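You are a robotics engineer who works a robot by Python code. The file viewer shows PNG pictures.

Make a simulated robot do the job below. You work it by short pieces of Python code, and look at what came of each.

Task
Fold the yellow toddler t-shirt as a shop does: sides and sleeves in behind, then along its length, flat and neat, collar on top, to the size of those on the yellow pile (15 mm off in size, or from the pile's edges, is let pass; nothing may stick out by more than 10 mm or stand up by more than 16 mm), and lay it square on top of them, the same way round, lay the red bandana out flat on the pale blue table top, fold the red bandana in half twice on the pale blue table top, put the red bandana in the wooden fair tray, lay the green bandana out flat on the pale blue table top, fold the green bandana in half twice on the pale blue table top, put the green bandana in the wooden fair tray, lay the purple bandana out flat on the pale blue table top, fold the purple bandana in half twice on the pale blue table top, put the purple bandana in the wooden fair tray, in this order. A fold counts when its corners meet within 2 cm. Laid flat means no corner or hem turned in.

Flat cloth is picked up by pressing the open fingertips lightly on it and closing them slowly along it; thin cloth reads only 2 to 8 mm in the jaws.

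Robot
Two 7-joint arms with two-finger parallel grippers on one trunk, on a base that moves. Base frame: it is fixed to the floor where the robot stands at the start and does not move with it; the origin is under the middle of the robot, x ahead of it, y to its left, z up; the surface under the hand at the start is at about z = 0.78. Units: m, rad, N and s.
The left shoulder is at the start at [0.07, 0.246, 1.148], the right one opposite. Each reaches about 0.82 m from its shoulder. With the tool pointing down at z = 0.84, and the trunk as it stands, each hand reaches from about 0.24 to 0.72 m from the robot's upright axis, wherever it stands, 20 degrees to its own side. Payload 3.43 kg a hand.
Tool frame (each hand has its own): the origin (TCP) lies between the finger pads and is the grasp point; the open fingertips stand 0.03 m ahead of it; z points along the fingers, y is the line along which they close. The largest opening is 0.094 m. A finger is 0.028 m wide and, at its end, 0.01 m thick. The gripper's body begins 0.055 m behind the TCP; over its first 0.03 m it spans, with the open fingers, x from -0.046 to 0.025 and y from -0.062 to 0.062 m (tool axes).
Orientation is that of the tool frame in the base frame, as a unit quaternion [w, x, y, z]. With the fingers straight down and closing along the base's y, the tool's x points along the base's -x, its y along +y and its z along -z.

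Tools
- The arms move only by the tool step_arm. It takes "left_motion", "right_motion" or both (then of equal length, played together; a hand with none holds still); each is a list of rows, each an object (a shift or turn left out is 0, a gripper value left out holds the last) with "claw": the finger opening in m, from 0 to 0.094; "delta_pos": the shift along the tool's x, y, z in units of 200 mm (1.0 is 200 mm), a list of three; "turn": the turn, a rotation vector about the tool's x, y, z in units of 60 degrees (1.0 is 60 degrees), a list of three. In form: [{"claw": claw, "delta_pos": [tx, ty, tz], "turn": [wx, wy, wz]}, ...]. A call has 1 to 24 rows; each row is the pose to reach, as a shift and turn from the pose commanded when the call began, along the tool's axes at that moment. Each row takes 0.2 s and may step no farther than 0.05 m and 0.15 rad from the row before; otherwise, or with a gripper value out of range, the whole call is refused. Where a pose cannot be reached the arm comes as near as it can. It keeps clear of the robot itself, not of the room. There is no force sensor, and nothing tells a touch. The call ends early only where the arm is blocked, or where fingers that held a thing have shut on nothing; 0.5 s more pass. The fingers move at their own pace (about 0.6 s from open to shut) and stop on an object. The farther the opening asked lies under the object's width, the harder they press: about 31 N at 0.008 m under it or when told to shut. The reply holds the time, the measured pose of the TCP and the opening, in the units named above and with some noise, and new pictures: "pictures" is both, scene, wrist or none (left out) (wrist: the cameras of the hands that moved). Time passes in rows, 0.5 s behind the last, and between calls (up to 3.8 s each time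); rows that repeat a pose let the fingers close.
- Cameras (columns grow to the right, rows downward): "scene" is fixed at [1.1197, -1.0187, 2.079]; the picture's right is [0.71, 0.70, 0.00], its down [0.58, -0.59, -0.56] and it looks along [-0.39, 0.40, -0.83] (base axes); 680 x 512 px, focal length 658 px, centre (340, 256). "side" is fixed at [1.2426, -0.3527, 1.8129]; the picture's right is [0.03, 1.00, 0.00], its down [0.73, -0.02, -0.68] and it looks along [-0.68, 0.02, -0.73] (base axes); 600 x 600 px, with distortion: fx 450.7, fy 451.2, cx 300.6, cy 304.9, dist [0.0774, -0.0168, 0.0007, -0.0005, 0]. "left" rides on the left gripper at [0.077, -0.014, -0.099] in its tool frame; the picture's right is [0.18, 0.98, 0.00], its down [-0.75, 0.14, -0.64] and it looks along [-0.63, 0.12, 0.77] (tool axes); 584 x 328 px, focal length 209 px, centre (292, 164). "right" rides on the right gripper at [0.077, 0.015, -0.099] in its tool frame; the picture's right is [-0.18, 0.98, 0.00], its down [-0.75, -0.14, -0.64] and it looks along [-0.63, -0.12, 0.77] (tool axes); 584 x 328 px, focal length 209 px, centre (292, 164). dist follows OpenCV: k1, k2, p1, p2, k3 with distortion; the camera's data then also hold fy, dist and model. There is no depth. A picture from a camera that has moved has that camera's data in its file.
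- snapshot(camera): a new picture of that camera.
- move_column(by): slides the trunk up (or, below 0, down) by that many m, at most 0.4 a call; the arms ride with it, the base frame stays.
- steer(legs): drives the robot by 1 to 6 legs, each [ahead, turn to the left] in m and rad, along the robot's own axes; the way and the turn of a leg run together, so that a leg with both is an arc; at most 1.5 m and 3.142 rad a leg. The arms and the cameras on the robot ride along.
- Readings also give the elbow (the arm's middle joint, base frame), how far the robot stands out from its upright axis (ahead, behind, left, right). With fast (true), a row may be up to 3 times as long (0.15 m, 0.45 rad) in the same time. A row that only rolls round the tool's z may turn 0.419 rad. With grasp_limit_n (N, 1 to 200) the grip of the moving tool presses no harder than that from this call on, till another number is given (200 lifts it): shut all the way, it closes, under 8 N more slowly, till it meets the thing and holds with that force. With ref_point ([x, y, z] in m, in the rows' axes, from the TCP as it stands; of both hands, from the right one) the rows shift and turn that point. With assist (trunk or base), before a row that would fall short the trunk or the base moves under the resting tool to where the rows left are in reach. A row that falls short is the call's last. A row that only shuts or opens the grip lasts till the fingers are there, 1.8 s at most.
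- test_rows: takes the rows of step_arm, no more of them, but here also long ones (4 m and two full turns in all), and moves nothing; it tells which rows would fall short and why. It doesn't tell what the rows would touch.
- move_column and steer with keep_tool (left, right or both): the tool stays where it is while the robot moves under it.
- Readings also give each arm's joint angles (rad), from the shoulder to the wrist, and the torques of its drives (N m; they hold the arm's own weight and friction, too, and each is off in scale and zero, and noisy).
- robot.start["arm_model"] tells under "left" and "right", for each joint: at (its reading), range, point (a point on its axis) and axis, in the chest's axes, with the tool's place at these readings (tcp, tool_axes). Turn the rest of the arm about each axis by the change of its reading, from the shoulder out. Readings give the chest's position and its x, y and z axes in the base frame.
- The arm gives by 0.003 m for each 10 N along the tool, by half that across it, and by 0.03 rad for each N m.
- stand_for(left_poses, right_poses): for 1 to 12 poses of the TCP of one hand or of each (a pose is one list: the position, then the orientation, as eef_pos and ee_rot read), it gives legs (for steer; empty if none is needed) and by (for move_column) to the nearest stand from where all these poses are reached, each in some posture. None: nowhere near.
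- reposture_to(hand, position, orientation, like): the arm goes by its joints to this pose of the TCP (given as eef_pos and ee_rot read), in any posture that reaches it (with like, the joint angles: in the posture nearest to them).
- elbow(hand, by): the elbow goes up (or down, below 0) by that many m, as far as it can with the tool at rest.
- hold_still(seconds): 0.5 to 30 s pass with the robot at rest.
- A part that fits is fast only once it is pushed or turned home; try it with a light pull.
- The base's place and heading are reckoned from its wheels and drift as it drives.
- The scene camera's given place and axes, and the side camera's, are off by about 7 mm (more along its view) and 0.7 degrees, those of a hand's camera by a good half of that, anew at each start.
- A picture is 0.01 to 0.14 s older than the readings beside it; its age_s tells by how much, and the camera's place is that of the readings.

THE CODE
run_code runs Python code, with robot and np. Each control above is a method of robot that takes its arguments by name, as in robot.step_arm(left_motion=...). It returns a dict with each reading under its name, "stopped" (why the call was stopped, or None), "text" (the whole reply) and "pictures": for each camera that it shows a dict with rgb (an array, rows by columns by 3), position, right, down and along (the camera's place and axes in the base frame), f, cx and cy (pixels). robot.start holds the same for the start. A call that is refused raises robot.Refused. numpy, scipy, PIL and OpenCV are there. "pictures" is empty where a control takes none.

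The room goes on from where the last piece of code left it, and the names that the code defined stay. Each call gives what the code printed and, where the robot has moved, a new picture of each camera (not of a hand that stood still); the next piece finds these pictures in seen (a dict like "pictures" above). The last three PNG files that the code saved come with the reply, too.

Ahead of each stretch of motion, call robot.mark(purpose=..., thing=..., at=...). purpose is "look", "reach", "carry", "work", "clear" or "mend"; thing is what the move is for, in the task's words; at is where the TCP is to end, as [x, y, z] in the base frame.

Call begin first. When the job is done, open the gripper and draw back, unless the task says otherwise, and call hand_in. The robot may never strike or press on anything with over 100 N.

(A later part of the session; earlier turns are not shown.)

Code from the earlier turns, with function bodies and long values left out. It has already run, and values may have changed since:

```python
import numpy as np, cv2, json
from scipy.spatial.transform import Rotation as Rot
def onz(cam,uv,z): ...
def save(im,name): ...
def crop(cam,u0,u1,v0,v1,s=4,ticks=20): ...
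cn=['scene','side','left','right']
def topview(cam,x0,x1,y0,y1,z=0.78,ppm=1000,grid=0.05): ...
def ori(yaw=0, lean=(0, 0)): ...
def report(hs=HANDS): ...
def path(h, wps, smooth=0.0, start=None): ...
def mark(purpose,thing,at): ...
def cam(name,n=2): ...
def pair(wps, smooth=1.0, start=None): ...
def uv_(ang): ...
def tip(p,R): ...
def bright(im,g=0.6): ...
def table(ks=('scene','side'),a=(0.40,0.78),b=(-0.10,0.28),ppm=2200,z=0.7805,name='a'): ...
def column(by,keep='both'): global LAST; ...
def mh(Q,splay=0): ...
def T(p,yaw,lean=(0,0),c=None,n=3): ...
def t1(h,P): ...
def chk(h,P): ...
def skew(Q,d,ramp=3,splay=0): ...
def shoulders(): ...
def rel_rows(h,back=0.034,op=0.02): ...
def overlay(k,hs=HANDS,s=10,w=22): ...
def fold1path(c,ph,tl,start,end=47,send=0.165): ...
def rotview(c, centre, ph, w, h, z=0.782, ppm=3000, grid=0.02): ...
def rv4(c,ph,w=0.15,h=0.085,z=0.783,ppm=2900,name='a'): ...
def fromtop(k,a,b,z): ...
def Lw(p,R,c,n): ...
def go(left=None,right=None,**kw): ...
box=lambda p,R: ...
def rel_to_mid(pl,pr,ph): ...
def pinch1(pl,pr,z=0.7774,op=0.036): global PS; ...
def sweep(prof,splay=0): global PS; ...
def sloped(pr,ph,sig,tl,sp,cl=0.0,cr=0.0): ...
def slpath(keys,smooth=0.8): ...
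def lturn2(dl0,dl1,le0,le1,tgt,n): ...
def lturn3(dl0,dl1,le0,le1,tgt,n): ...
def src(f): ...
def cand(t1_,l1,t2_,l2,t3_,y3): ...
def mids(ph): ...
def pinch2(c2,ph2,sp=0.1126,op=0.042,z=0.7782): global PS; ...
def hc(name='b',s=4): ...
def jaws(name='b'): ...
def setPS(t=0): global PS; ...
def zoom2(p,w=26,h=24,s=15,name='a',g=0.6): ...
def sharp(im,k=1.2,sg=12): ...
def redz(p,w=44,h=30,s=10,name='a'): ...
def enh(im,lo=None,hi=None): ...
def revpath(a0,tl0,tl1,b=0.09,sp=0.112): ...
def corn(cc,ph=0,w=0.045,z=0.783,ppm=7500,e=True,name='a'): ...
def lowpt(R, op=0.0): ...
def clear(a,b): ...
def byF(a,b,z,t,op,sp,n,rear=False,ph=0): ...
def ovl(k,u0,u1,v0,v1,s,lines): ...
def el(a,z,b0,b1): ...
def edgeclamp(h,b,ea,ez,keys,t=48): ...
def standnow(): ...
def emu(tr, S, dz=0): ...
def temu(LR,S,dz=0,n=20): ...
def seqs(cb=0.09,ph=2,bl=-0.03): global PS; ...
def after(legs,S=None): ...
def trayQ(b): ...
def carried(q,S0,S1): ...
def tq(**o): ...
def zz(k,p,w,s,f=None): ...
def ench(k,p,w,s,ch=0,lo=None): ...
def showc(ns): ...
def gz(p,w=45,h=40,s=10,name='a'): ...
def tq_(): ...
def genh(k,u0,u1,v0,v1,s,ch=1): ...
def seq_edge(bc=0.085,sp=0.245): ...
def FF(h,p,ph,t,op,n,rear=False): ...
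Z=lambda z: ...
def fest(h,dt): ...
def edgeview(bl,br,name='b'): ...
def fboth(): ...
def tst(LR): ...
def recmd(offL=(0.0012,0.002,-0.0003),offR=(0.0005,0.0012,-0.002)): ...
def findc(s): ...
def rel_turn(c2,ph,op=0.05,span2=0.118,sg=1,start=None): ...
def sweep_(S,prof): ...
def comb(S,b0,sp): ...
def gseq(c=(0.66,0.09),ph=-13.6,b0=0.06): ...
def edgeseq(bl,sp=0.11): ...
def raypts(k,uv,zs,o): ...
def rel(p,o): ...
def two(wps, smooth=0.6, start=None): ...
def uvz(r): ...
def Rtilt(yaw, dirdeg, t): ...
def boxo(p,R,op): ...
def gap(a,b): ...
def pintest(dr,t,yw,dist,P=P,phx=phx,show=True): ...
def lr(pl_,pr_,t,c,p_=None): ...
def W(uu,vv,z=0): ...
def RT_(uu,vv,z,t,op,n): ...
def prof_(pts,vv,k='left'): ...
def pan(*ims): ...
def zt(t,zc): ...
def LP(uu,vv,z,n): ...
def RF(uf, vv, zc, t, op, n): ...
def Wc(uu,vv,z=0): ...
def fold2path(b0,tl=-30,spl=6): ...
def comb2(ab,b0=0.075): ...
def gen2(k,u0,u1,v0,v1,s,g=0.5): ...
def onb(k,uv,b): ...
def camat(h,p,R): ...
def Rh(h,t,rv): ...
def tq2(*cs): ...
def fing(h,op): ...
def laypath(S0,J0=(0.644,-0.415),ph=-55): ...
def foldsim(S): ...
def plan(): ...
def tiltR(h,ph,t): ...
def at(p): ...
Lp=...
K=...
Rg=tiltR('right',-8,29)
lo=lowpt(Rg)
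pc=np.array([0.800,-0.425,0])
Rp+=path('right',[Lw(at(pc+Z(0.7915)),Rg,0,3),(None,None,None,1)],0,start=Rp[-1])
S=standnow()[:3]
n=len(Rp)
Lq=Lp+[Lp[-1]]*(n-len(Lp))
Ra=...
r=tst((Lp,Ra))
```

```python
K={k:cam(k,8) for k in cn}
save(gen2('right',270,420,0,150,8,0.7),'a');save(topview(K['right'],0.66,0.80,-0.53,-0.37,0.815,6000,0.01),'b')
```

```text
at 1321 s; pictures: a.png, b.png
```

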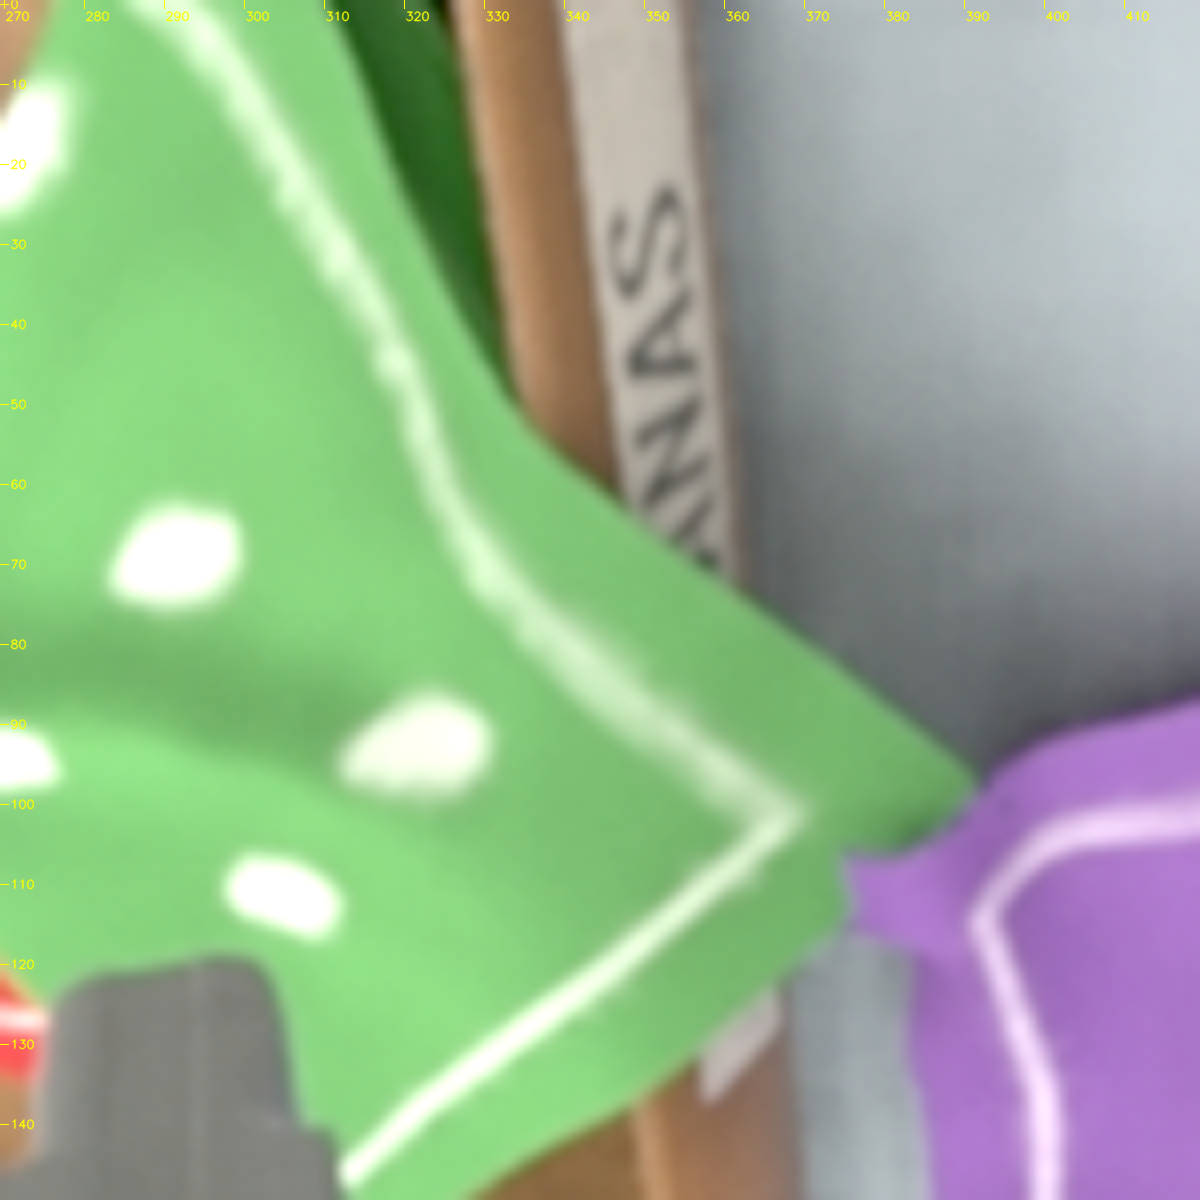

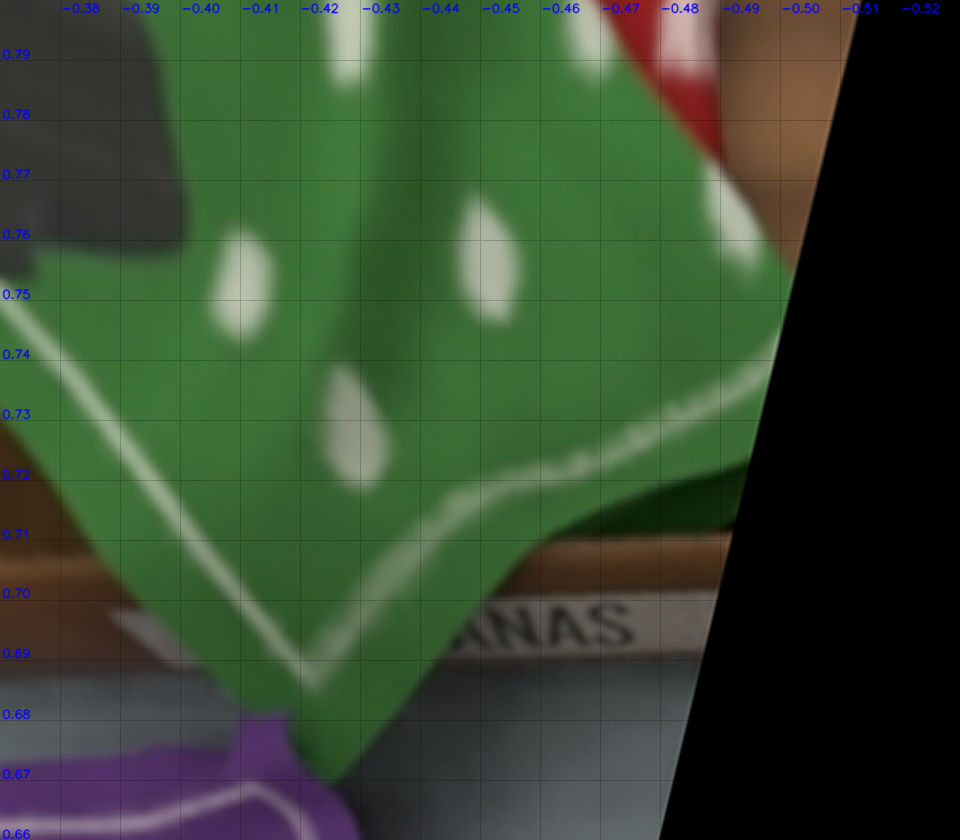

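```python
Rg=tiltR('right',0,27);lo=lowpt(Rg);print(lo)
Rp=path('right',[Lw(at((0.674,-0.427,0.835)),Rg,0,3),Lw(at((0.675,-0.427,0.81)),Rg,0,2),Lw(at((0.681,-0.427,0.792)),Rg,0,3),Lw(at((0.683,-0.427,0.7835)),Rg,0,2),(None,None,None,2)],0)
r=t1('right',Rp);print(r,boxo(*Rp[-1])[:,0].max(),[np.round(q,3) for q in boxo(*Rp[-1]) if q[0]>0.698])
if 'every' in r:
    mark('work','purple bandana',Rp[-1][0]);go(right=Rp)
    K={k:cam(k,6) for k in cn};save(gen2('right',220,400,60,190,7,0.7),'a');gz(np.array([0.69,-0.42,0.81]),30,25,14,'b')
```

```text
[-7.59901717e-03  1.73472348e-18 -3.50491393e-03]
every row is in reach 0.7072522291903546 [array([ 0.707, -0.381,  0.891]), array([ 0.7  , -0.381,  0.904]), array([ 0.707, -0.395,  0.891]), array([ 0.7  , -0.395,  0.904]), array([ 0.707, -0.409,  0.891]), array([ 0.7  , -0.409,  0.904]), array([ 0.707, -0.424,  0.891]), array([ 0.7  , -0.424,  0.904]), array([ 0.707, -0.438,  0.891]), array([ 0.7  , -0.438,  0.904]), array([ 0.707, -0.452,  0.891]), array([ 0.7  , -0.452,  0.904]), array([ 0.7  , -0.413,  0.792]), array([ 0.7  , -0.427,  0.792]), array([ 0.7  , -0.441,  0.792])]
right at [ 0.6759 -0.4198  0.8145] off mm [-1.1  7.2  0.8] rot [-0.005 -0.006  0.024] grip 0.0 q [ 1.15  0.56  1.74  1.38 -1.73 -1.15 -0.98]
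at 1324 s; pictures: scene, right, side, a.png, b.png
```

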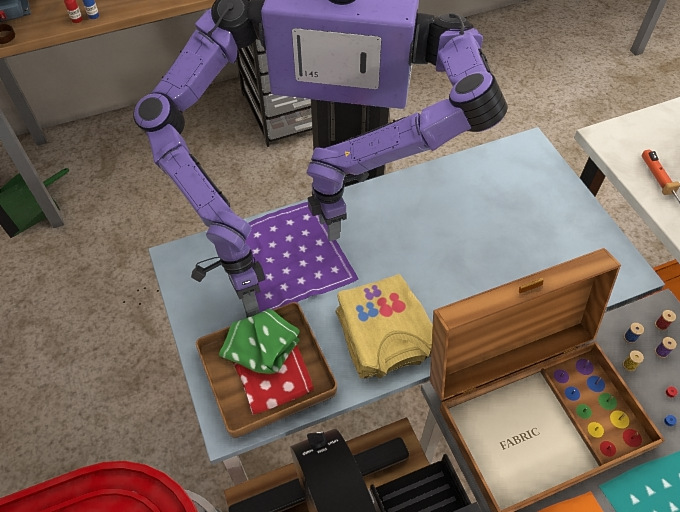

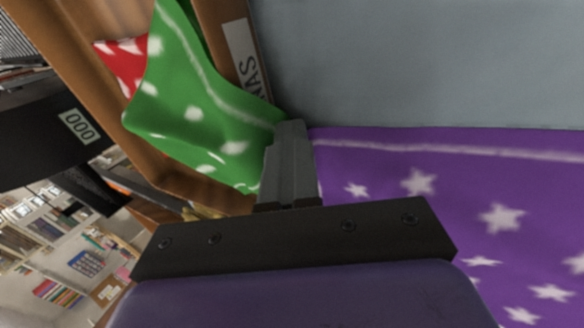

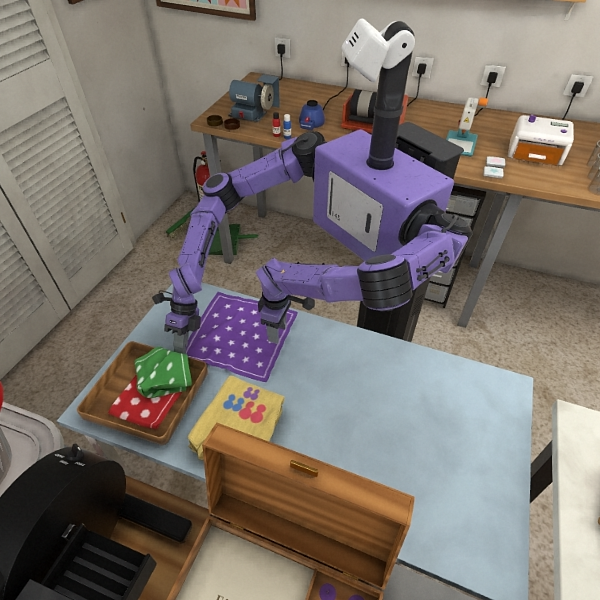

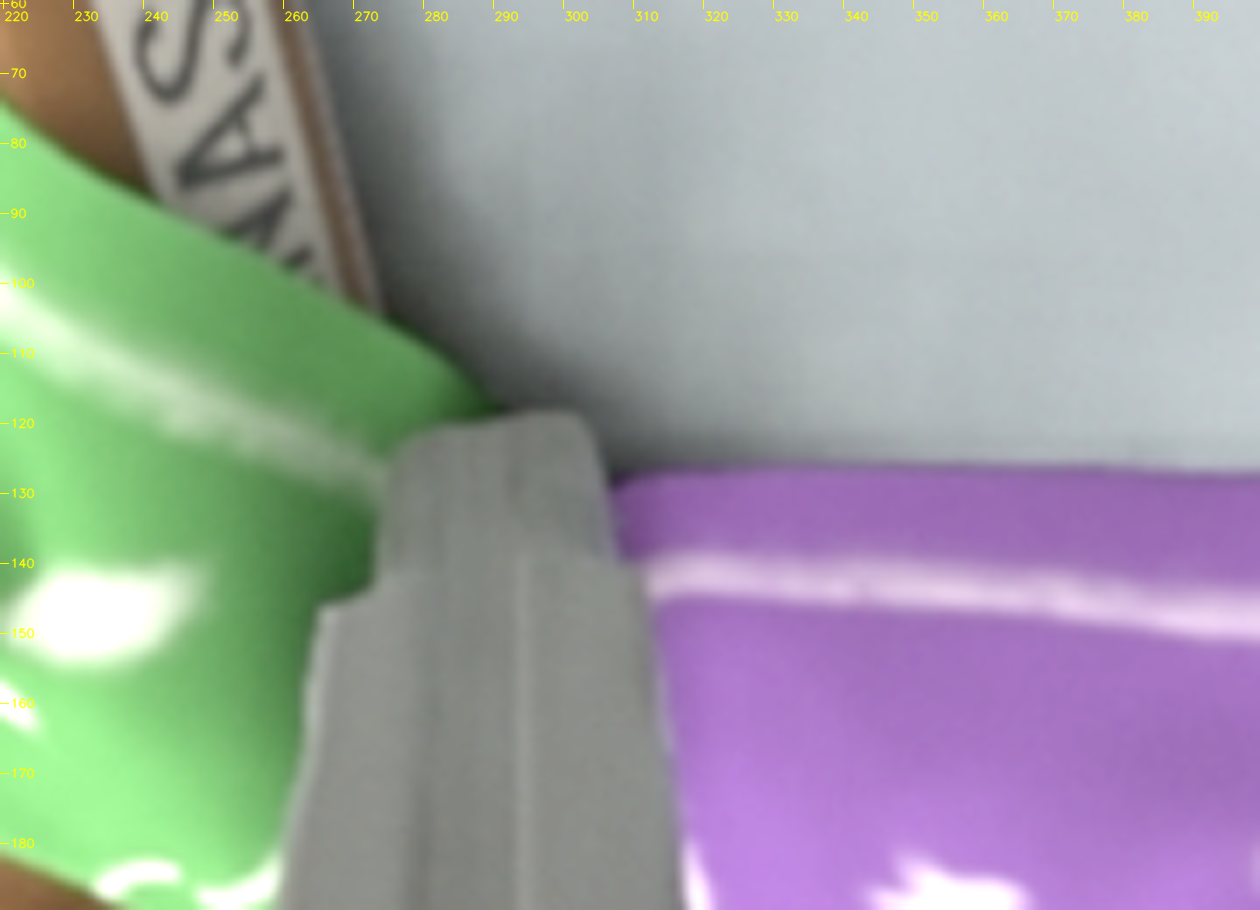

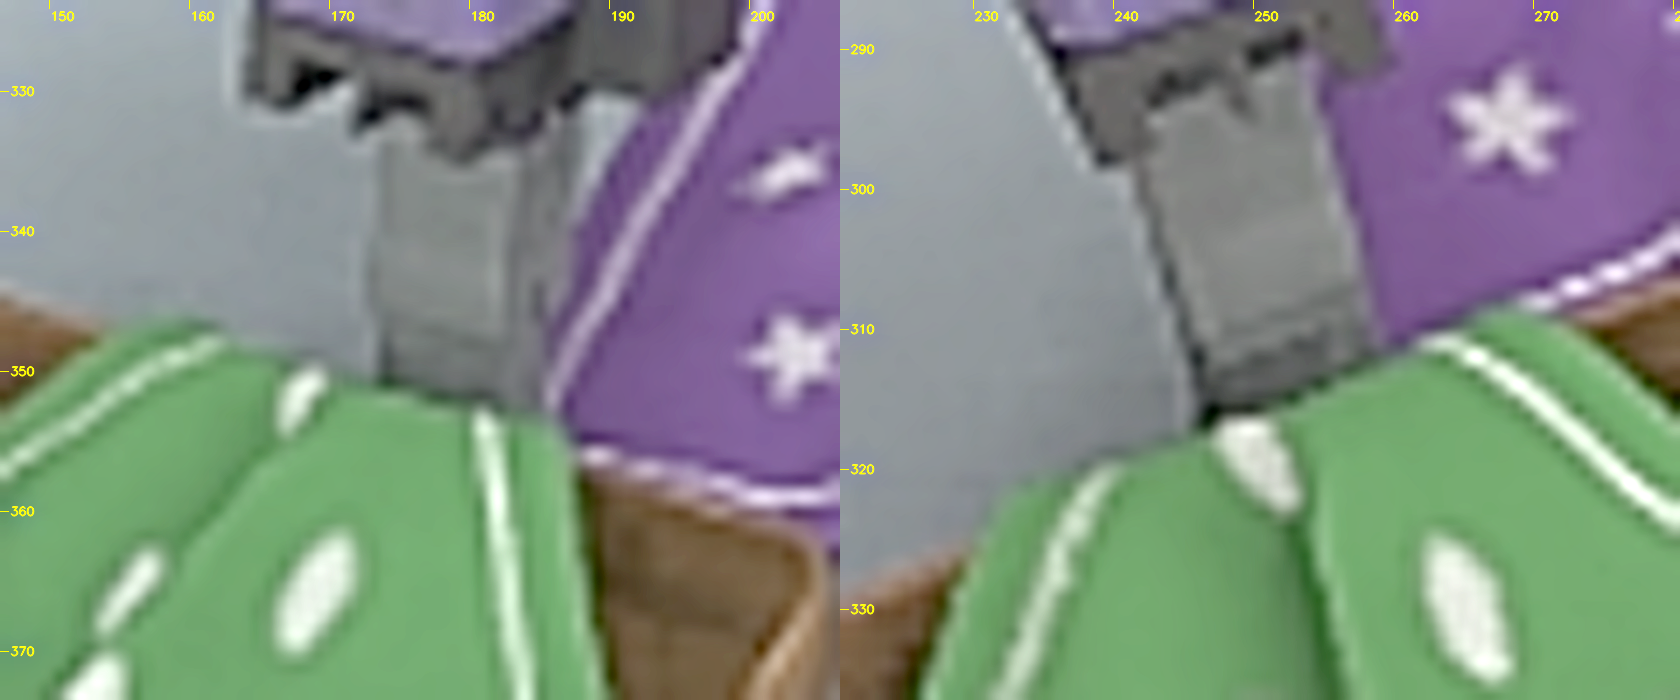

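```python
Rp=path('right',[Lw(at((0.676,-0.427,0.797)),Rg,0,2),Lw(at((0.655,-0.425,0.83)),Rg,0.01,2),T((0.553,-0.412,0.825),90,(0,0),0.044,7)],0.5)
r=t1('right',Rp);print(r)
if 'every' in r:
    mark('clear','purple bandana',Rp[-1][0]);go(right=Rp)
    K={k:cam(k,6) for k in cn};table(ks=('scene','side'),a=(0.40,0.90),b=(-0.54,-0.14),ppm=2200,z=0.783,name='a');save(pan(bright(crop(K['right'],60,380,40,260,4,20)),bright(crop(K['side'],120,215,325,410,10,10))),'b')
```

```text
every row is in reach
right at [ 0.5514 -0.4082  0.8549] off mm [-1.6  3.8 -0.1] rot [-0.007 -0.01   0.025] grip 0.0441 q [ 1.32  0.74  1.62  1.67 -1.23 -1.77 -0.65]
at 1326 s; pictures: scene, right, side, a.png
```

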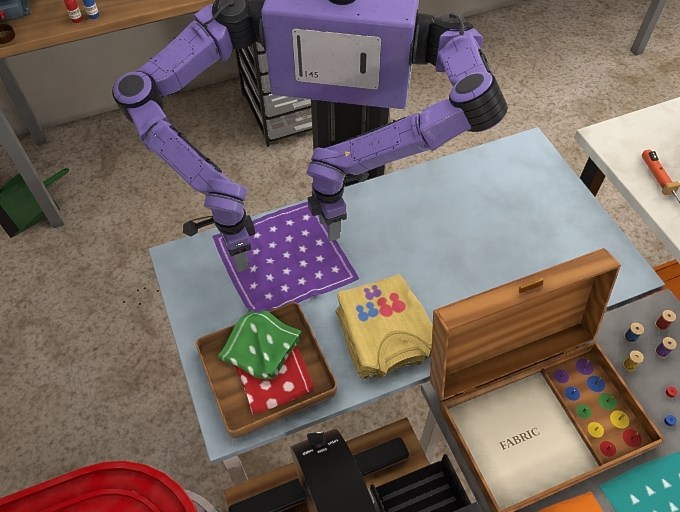

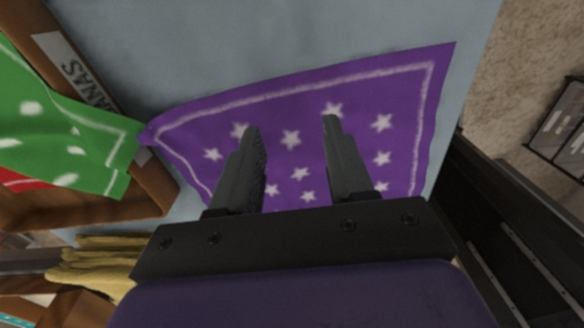

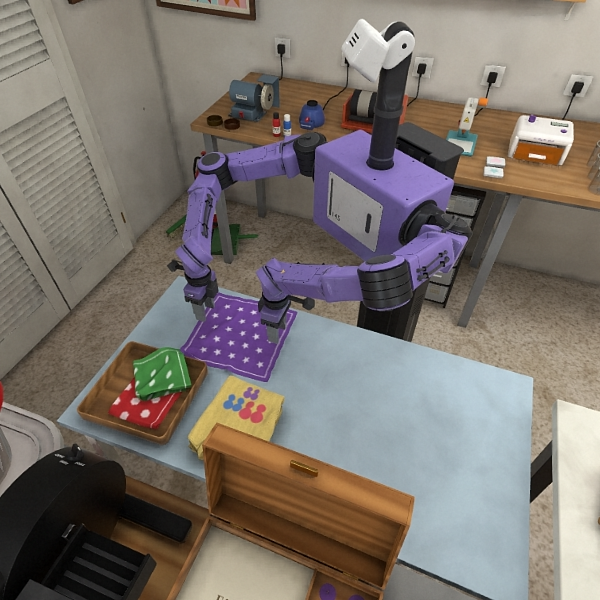

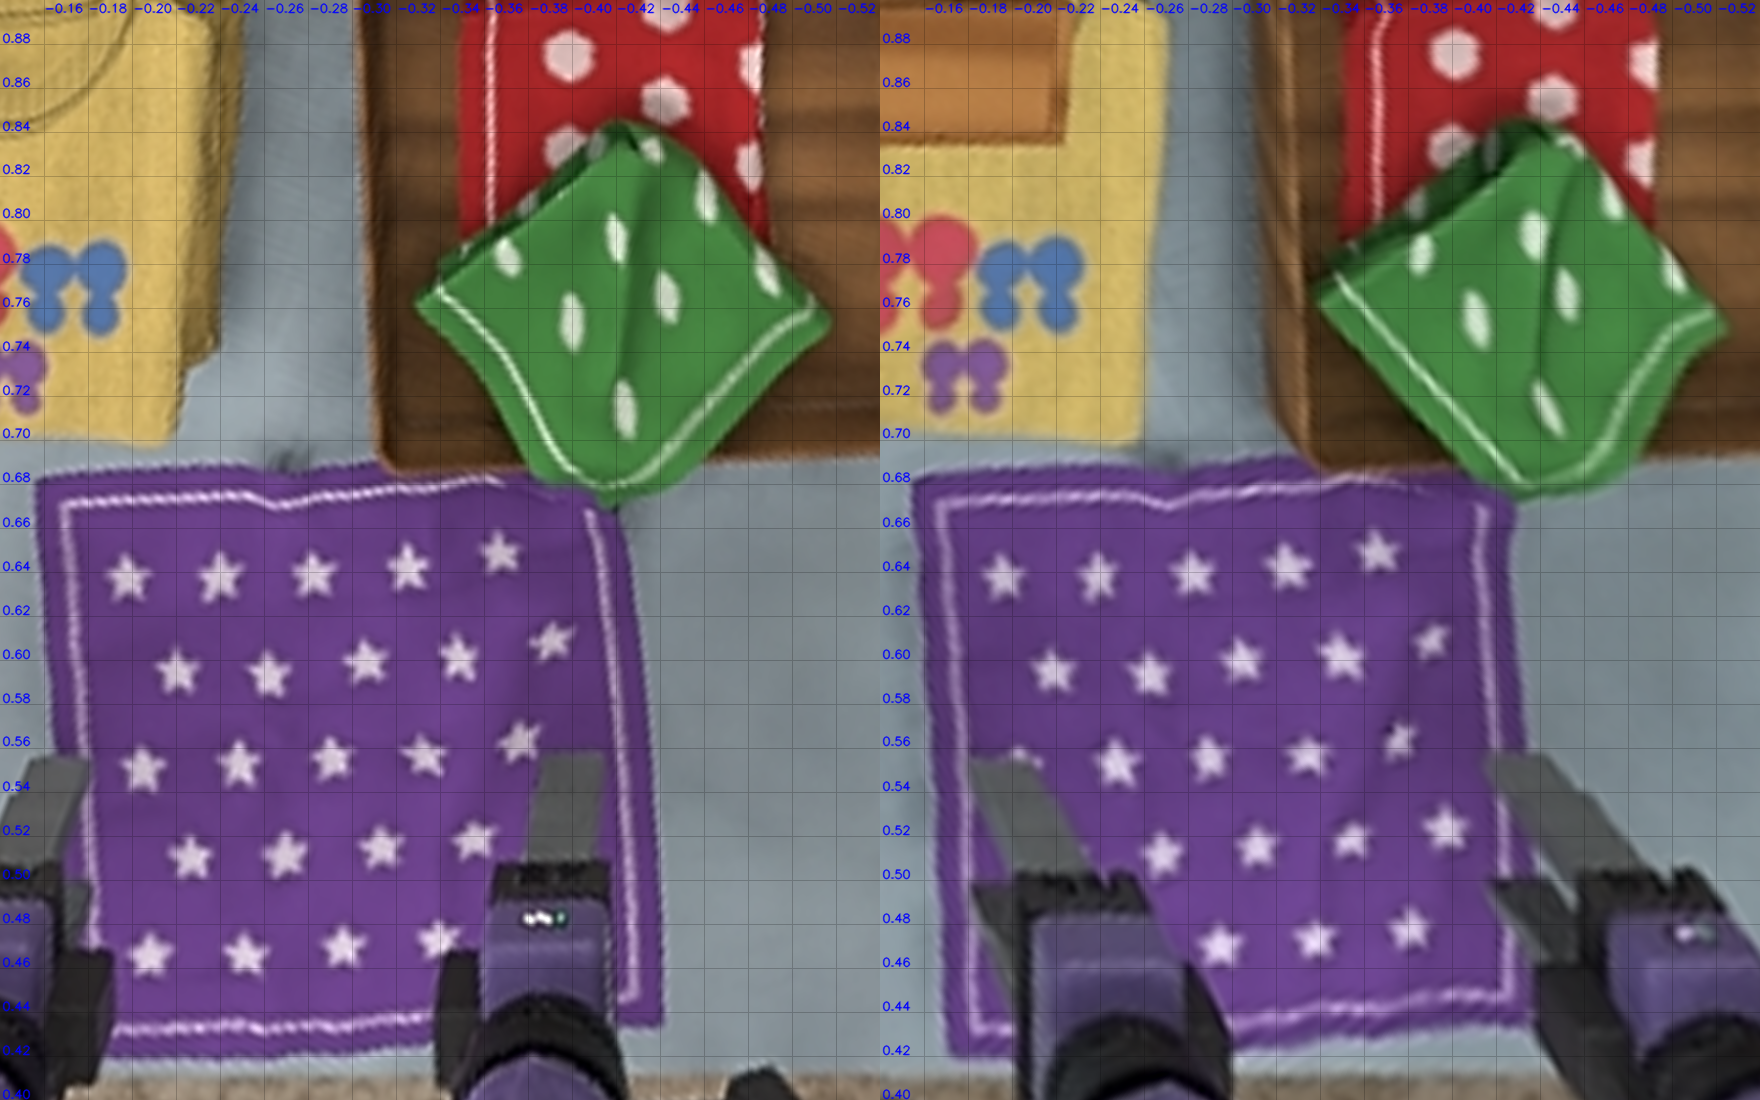

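```python
save(pan(gen2('right',90,210,85,185,9,0.7),sharp(bright(crop(K['side'],165,205,330,370,20,10)),0.8,20)),'a')
save(sharp(bright(crop(K['scene'],235,280,290,330,20,10)),0.8,20),'b')
```

```text
at 1326 s; pictures: a.png, b.png
```

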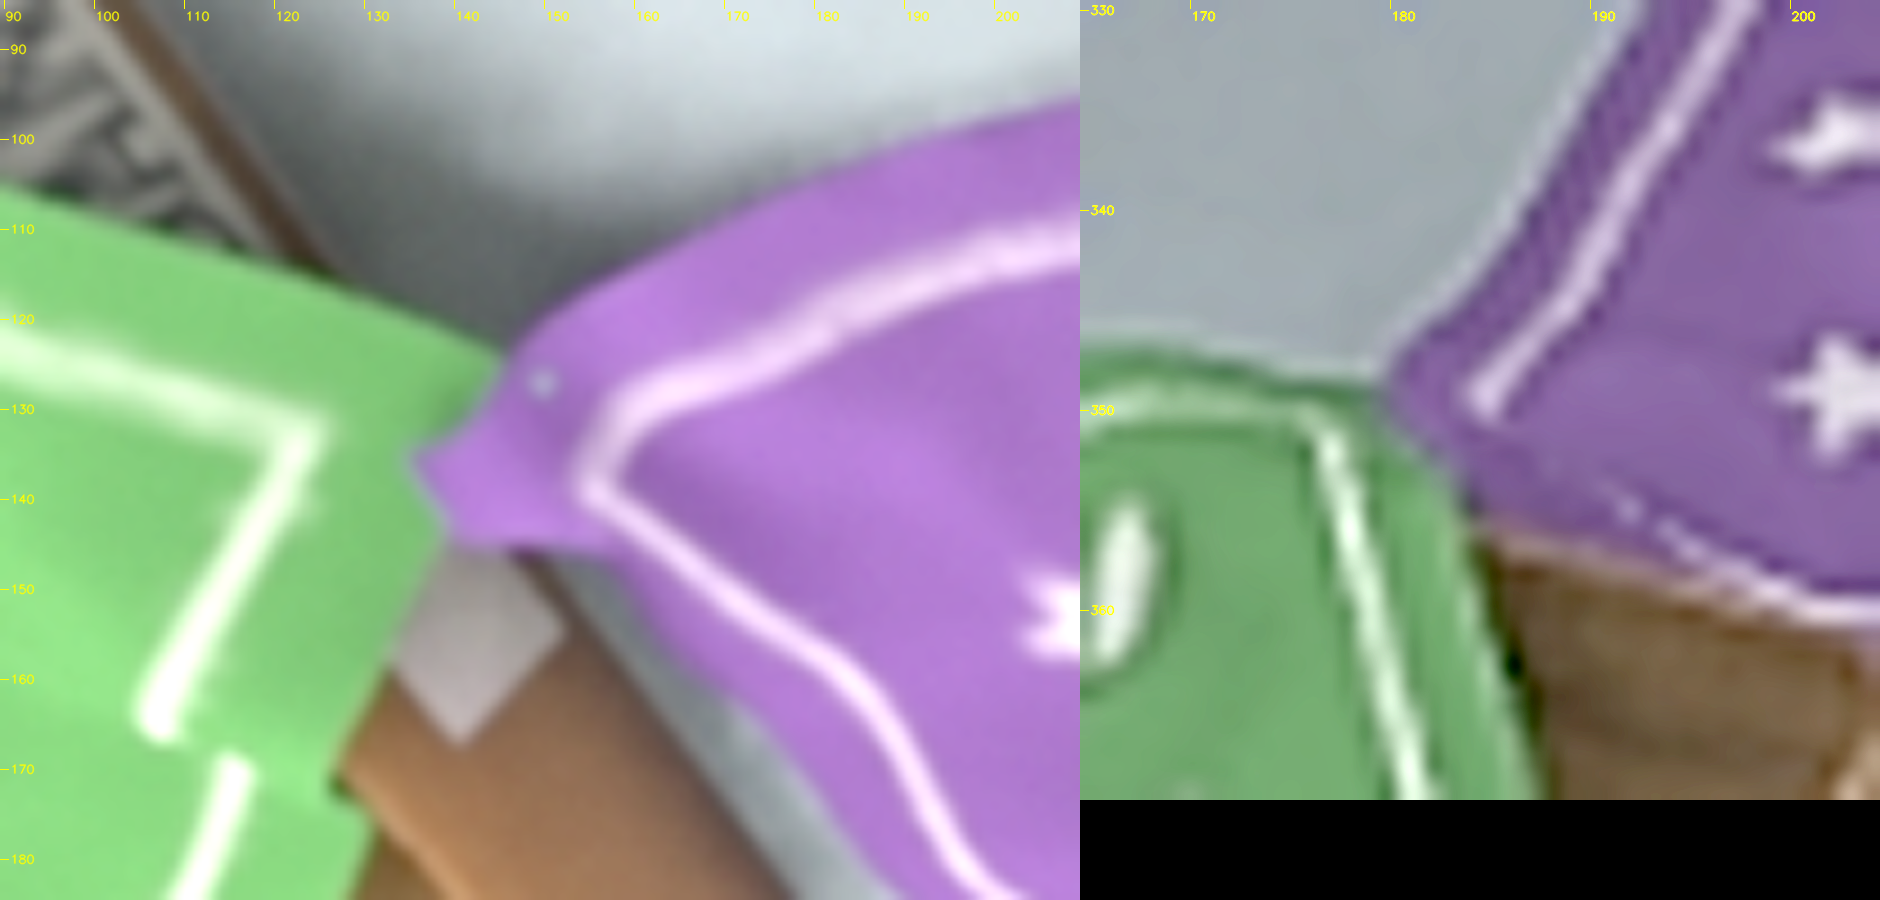

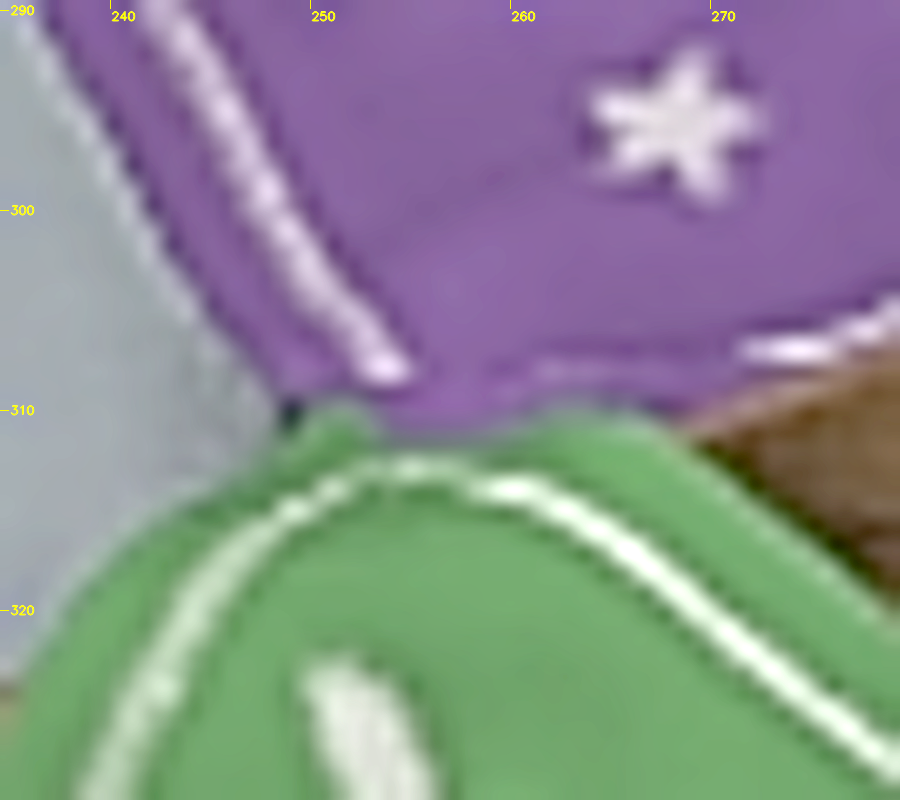

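```python
print('purple stripe',tq(right=(155.5,138.5),side=(184.7,349.7),scene=(254,308)))
print('green stripe',tq(right=(123.5,132.5),side=(176.7,350.5),scene=(254,312.8)))
print('joint',tq(right=(146,124.5),side=(179.7,348.5),scene=(250.5,309.5)))
print('Pa ray',[np.round(onz(K['right'],np.array((135.3,135.5)),z),4) for z in(0.80,0.805,0.81,0.815)])
print('star1',tq(right=(212.5,154.5),side=(202.8,349),scene=(268,295.8)))
save(pan(topview(K['left'],0.41,0.71,-0.24,-0.14,0.781,4000,0.01),topview(K['right'],0.41,0.71,-0.46,-0.36,0.781,4000,0.01),topview(K['scene'],0.41,0.71,-0.46,-0.36,0.781,4000,0.01),topview(K['scene'],0.41,0.71,-0.24,-0.14,0.781,4000,0.01)),'a')
```

```text
purple stripe (array([ 0.675 , -0.4076,  0.798 ]), [1.9, 1.5, 2.0])
green stripe (array([ 0.6919, -0.4176,  0.8074]), [2.0, 2.8, 3.9])
joint (array([ 0.6764, -0.4198,  0.7984]), [1.2, 2.8, 2.2])
Pa ray [array([ 0.6891, -0.4121,  0.8   ]), array([ 0.6842, -0.4144,  0.805 ]), array([ 0.6792, -0.4168,  0.81  ]), array([ 0.6743, -0.4192,  0.815 ])]
star1 (array([ 0.6439, -0.3695,  0.779 ]), [1.6, 2.4, 1.3])
at 1326 s; pictures: a.png
```

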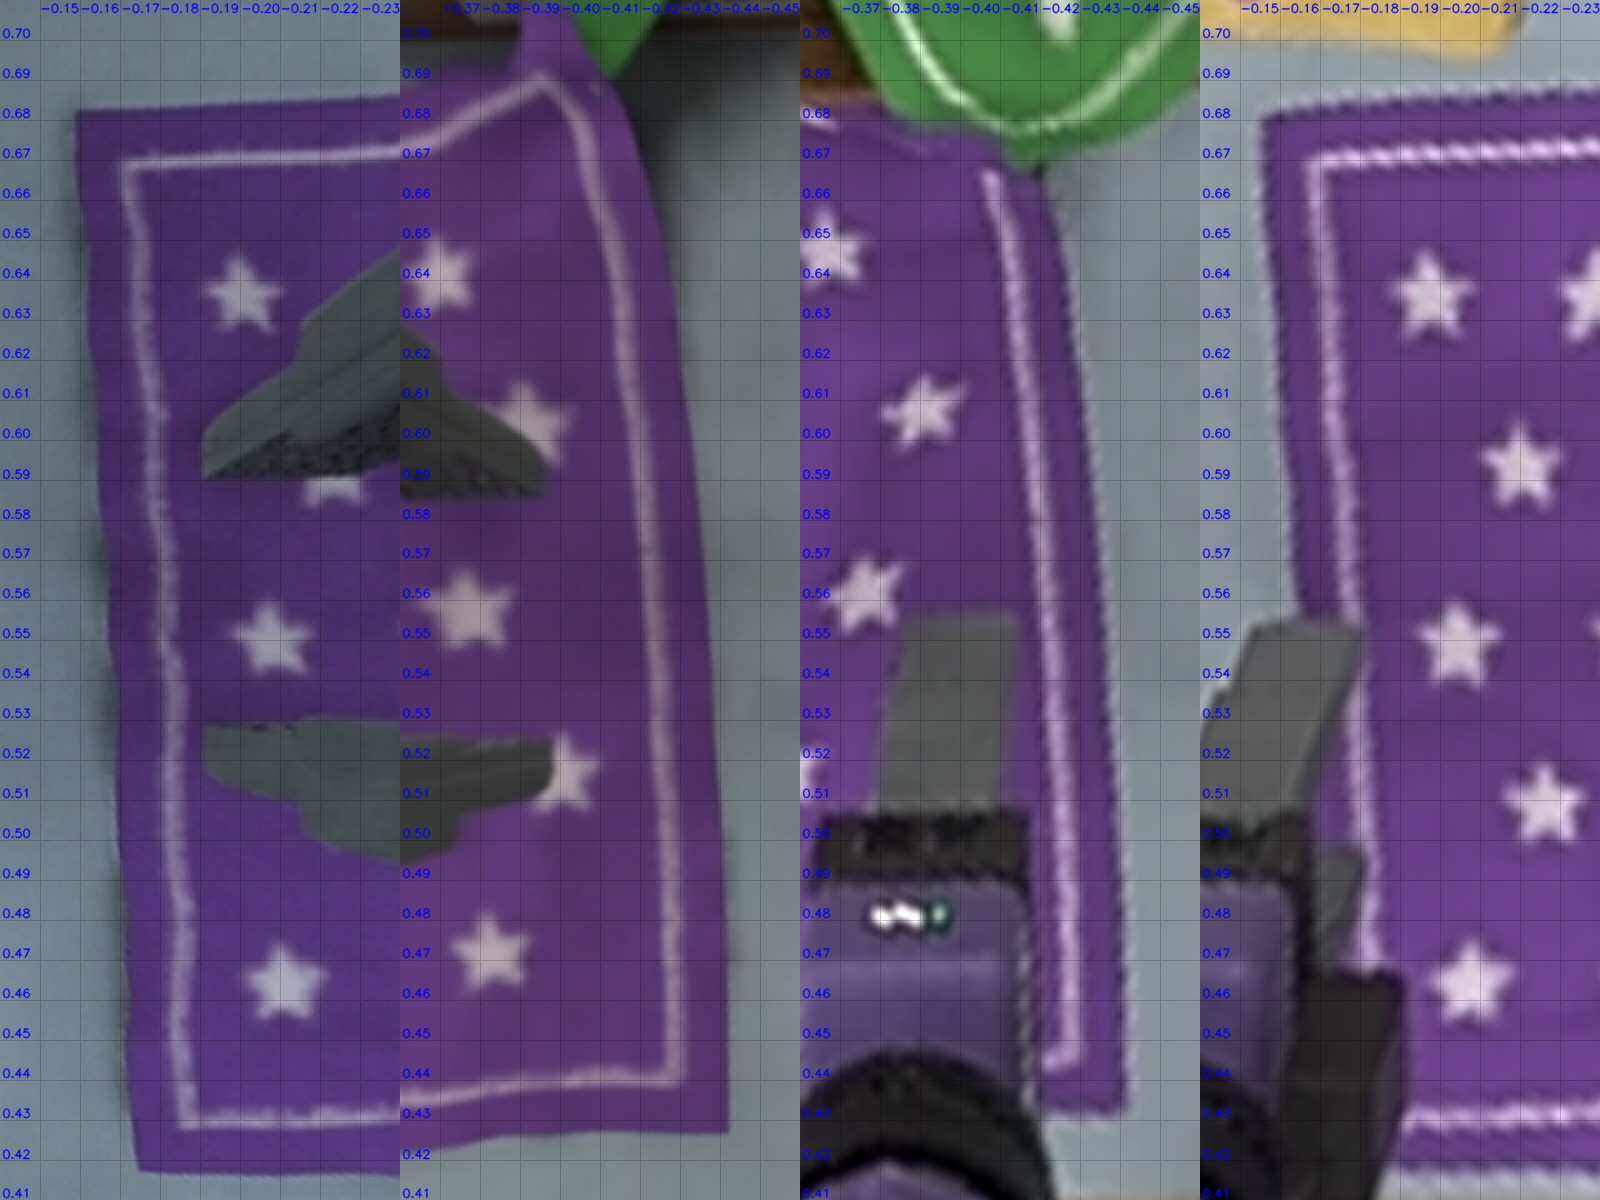

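```python
K1=dict(K)
Rg=tiltR('right',-6,28);lo=lowpt(Rg);pc=np.array([0.802,-0.432,0])
Rp=path('right',[Lw(np.array([0.62,-0.42,0.862]),tiltR('right',-2,12),0.02,3),Lw(np.array([0.71,-0.43,0.868]),tiltR('right',-5,25),0.0,4),Lw(at(pc+[-0.02,0,0.845]),Rg,0,3),Lw(at(pc+Z(0.815)),Rg,0,2)],0.6)
Rp+=path('right',[Lw(at(pc+Z(0.7915)),Rg,0,3),(None,None,None,1)],0,start=Rp[-1])
r=t1('right',Rp);print(r,chk('right',Rp))
if 'every' in r:
    mark('work','green bandana',Rp[-1][0]);go(right=Rp)
    K={k:cam(k,4) for k in cn};save(gen2('right',200,470,30,215,5,0.7),'a');gz(np.array([0.77,-0.42,0.80]),45,40,10,'b')
```

```text
every row is in reach [0.027 0.071]
right at [ 0.7944 -0.4212  0.823 ] off mm [-1.1 10.2  1.4] rot [-0.006 -0.004  0.028] grip 0.0 q [ 1.27 -0.01  1.78  0.45 -1.61 -1.05 -1.3 ]
resynced right t: 1329.9
left_eef_pos: [0.4364, -0.3858, 0.8574]
left_ee_rot: [0.002, 0.832, 0.555, 0.0]
left_grip_width: 0.0438
left_joint angles: [1.899, 0.311, 0.99, 1.915, -1.077, -1.21, 0.784]
left_joint torque
at 1330 s; pictures: scene, right, side, a.png, b.png
```

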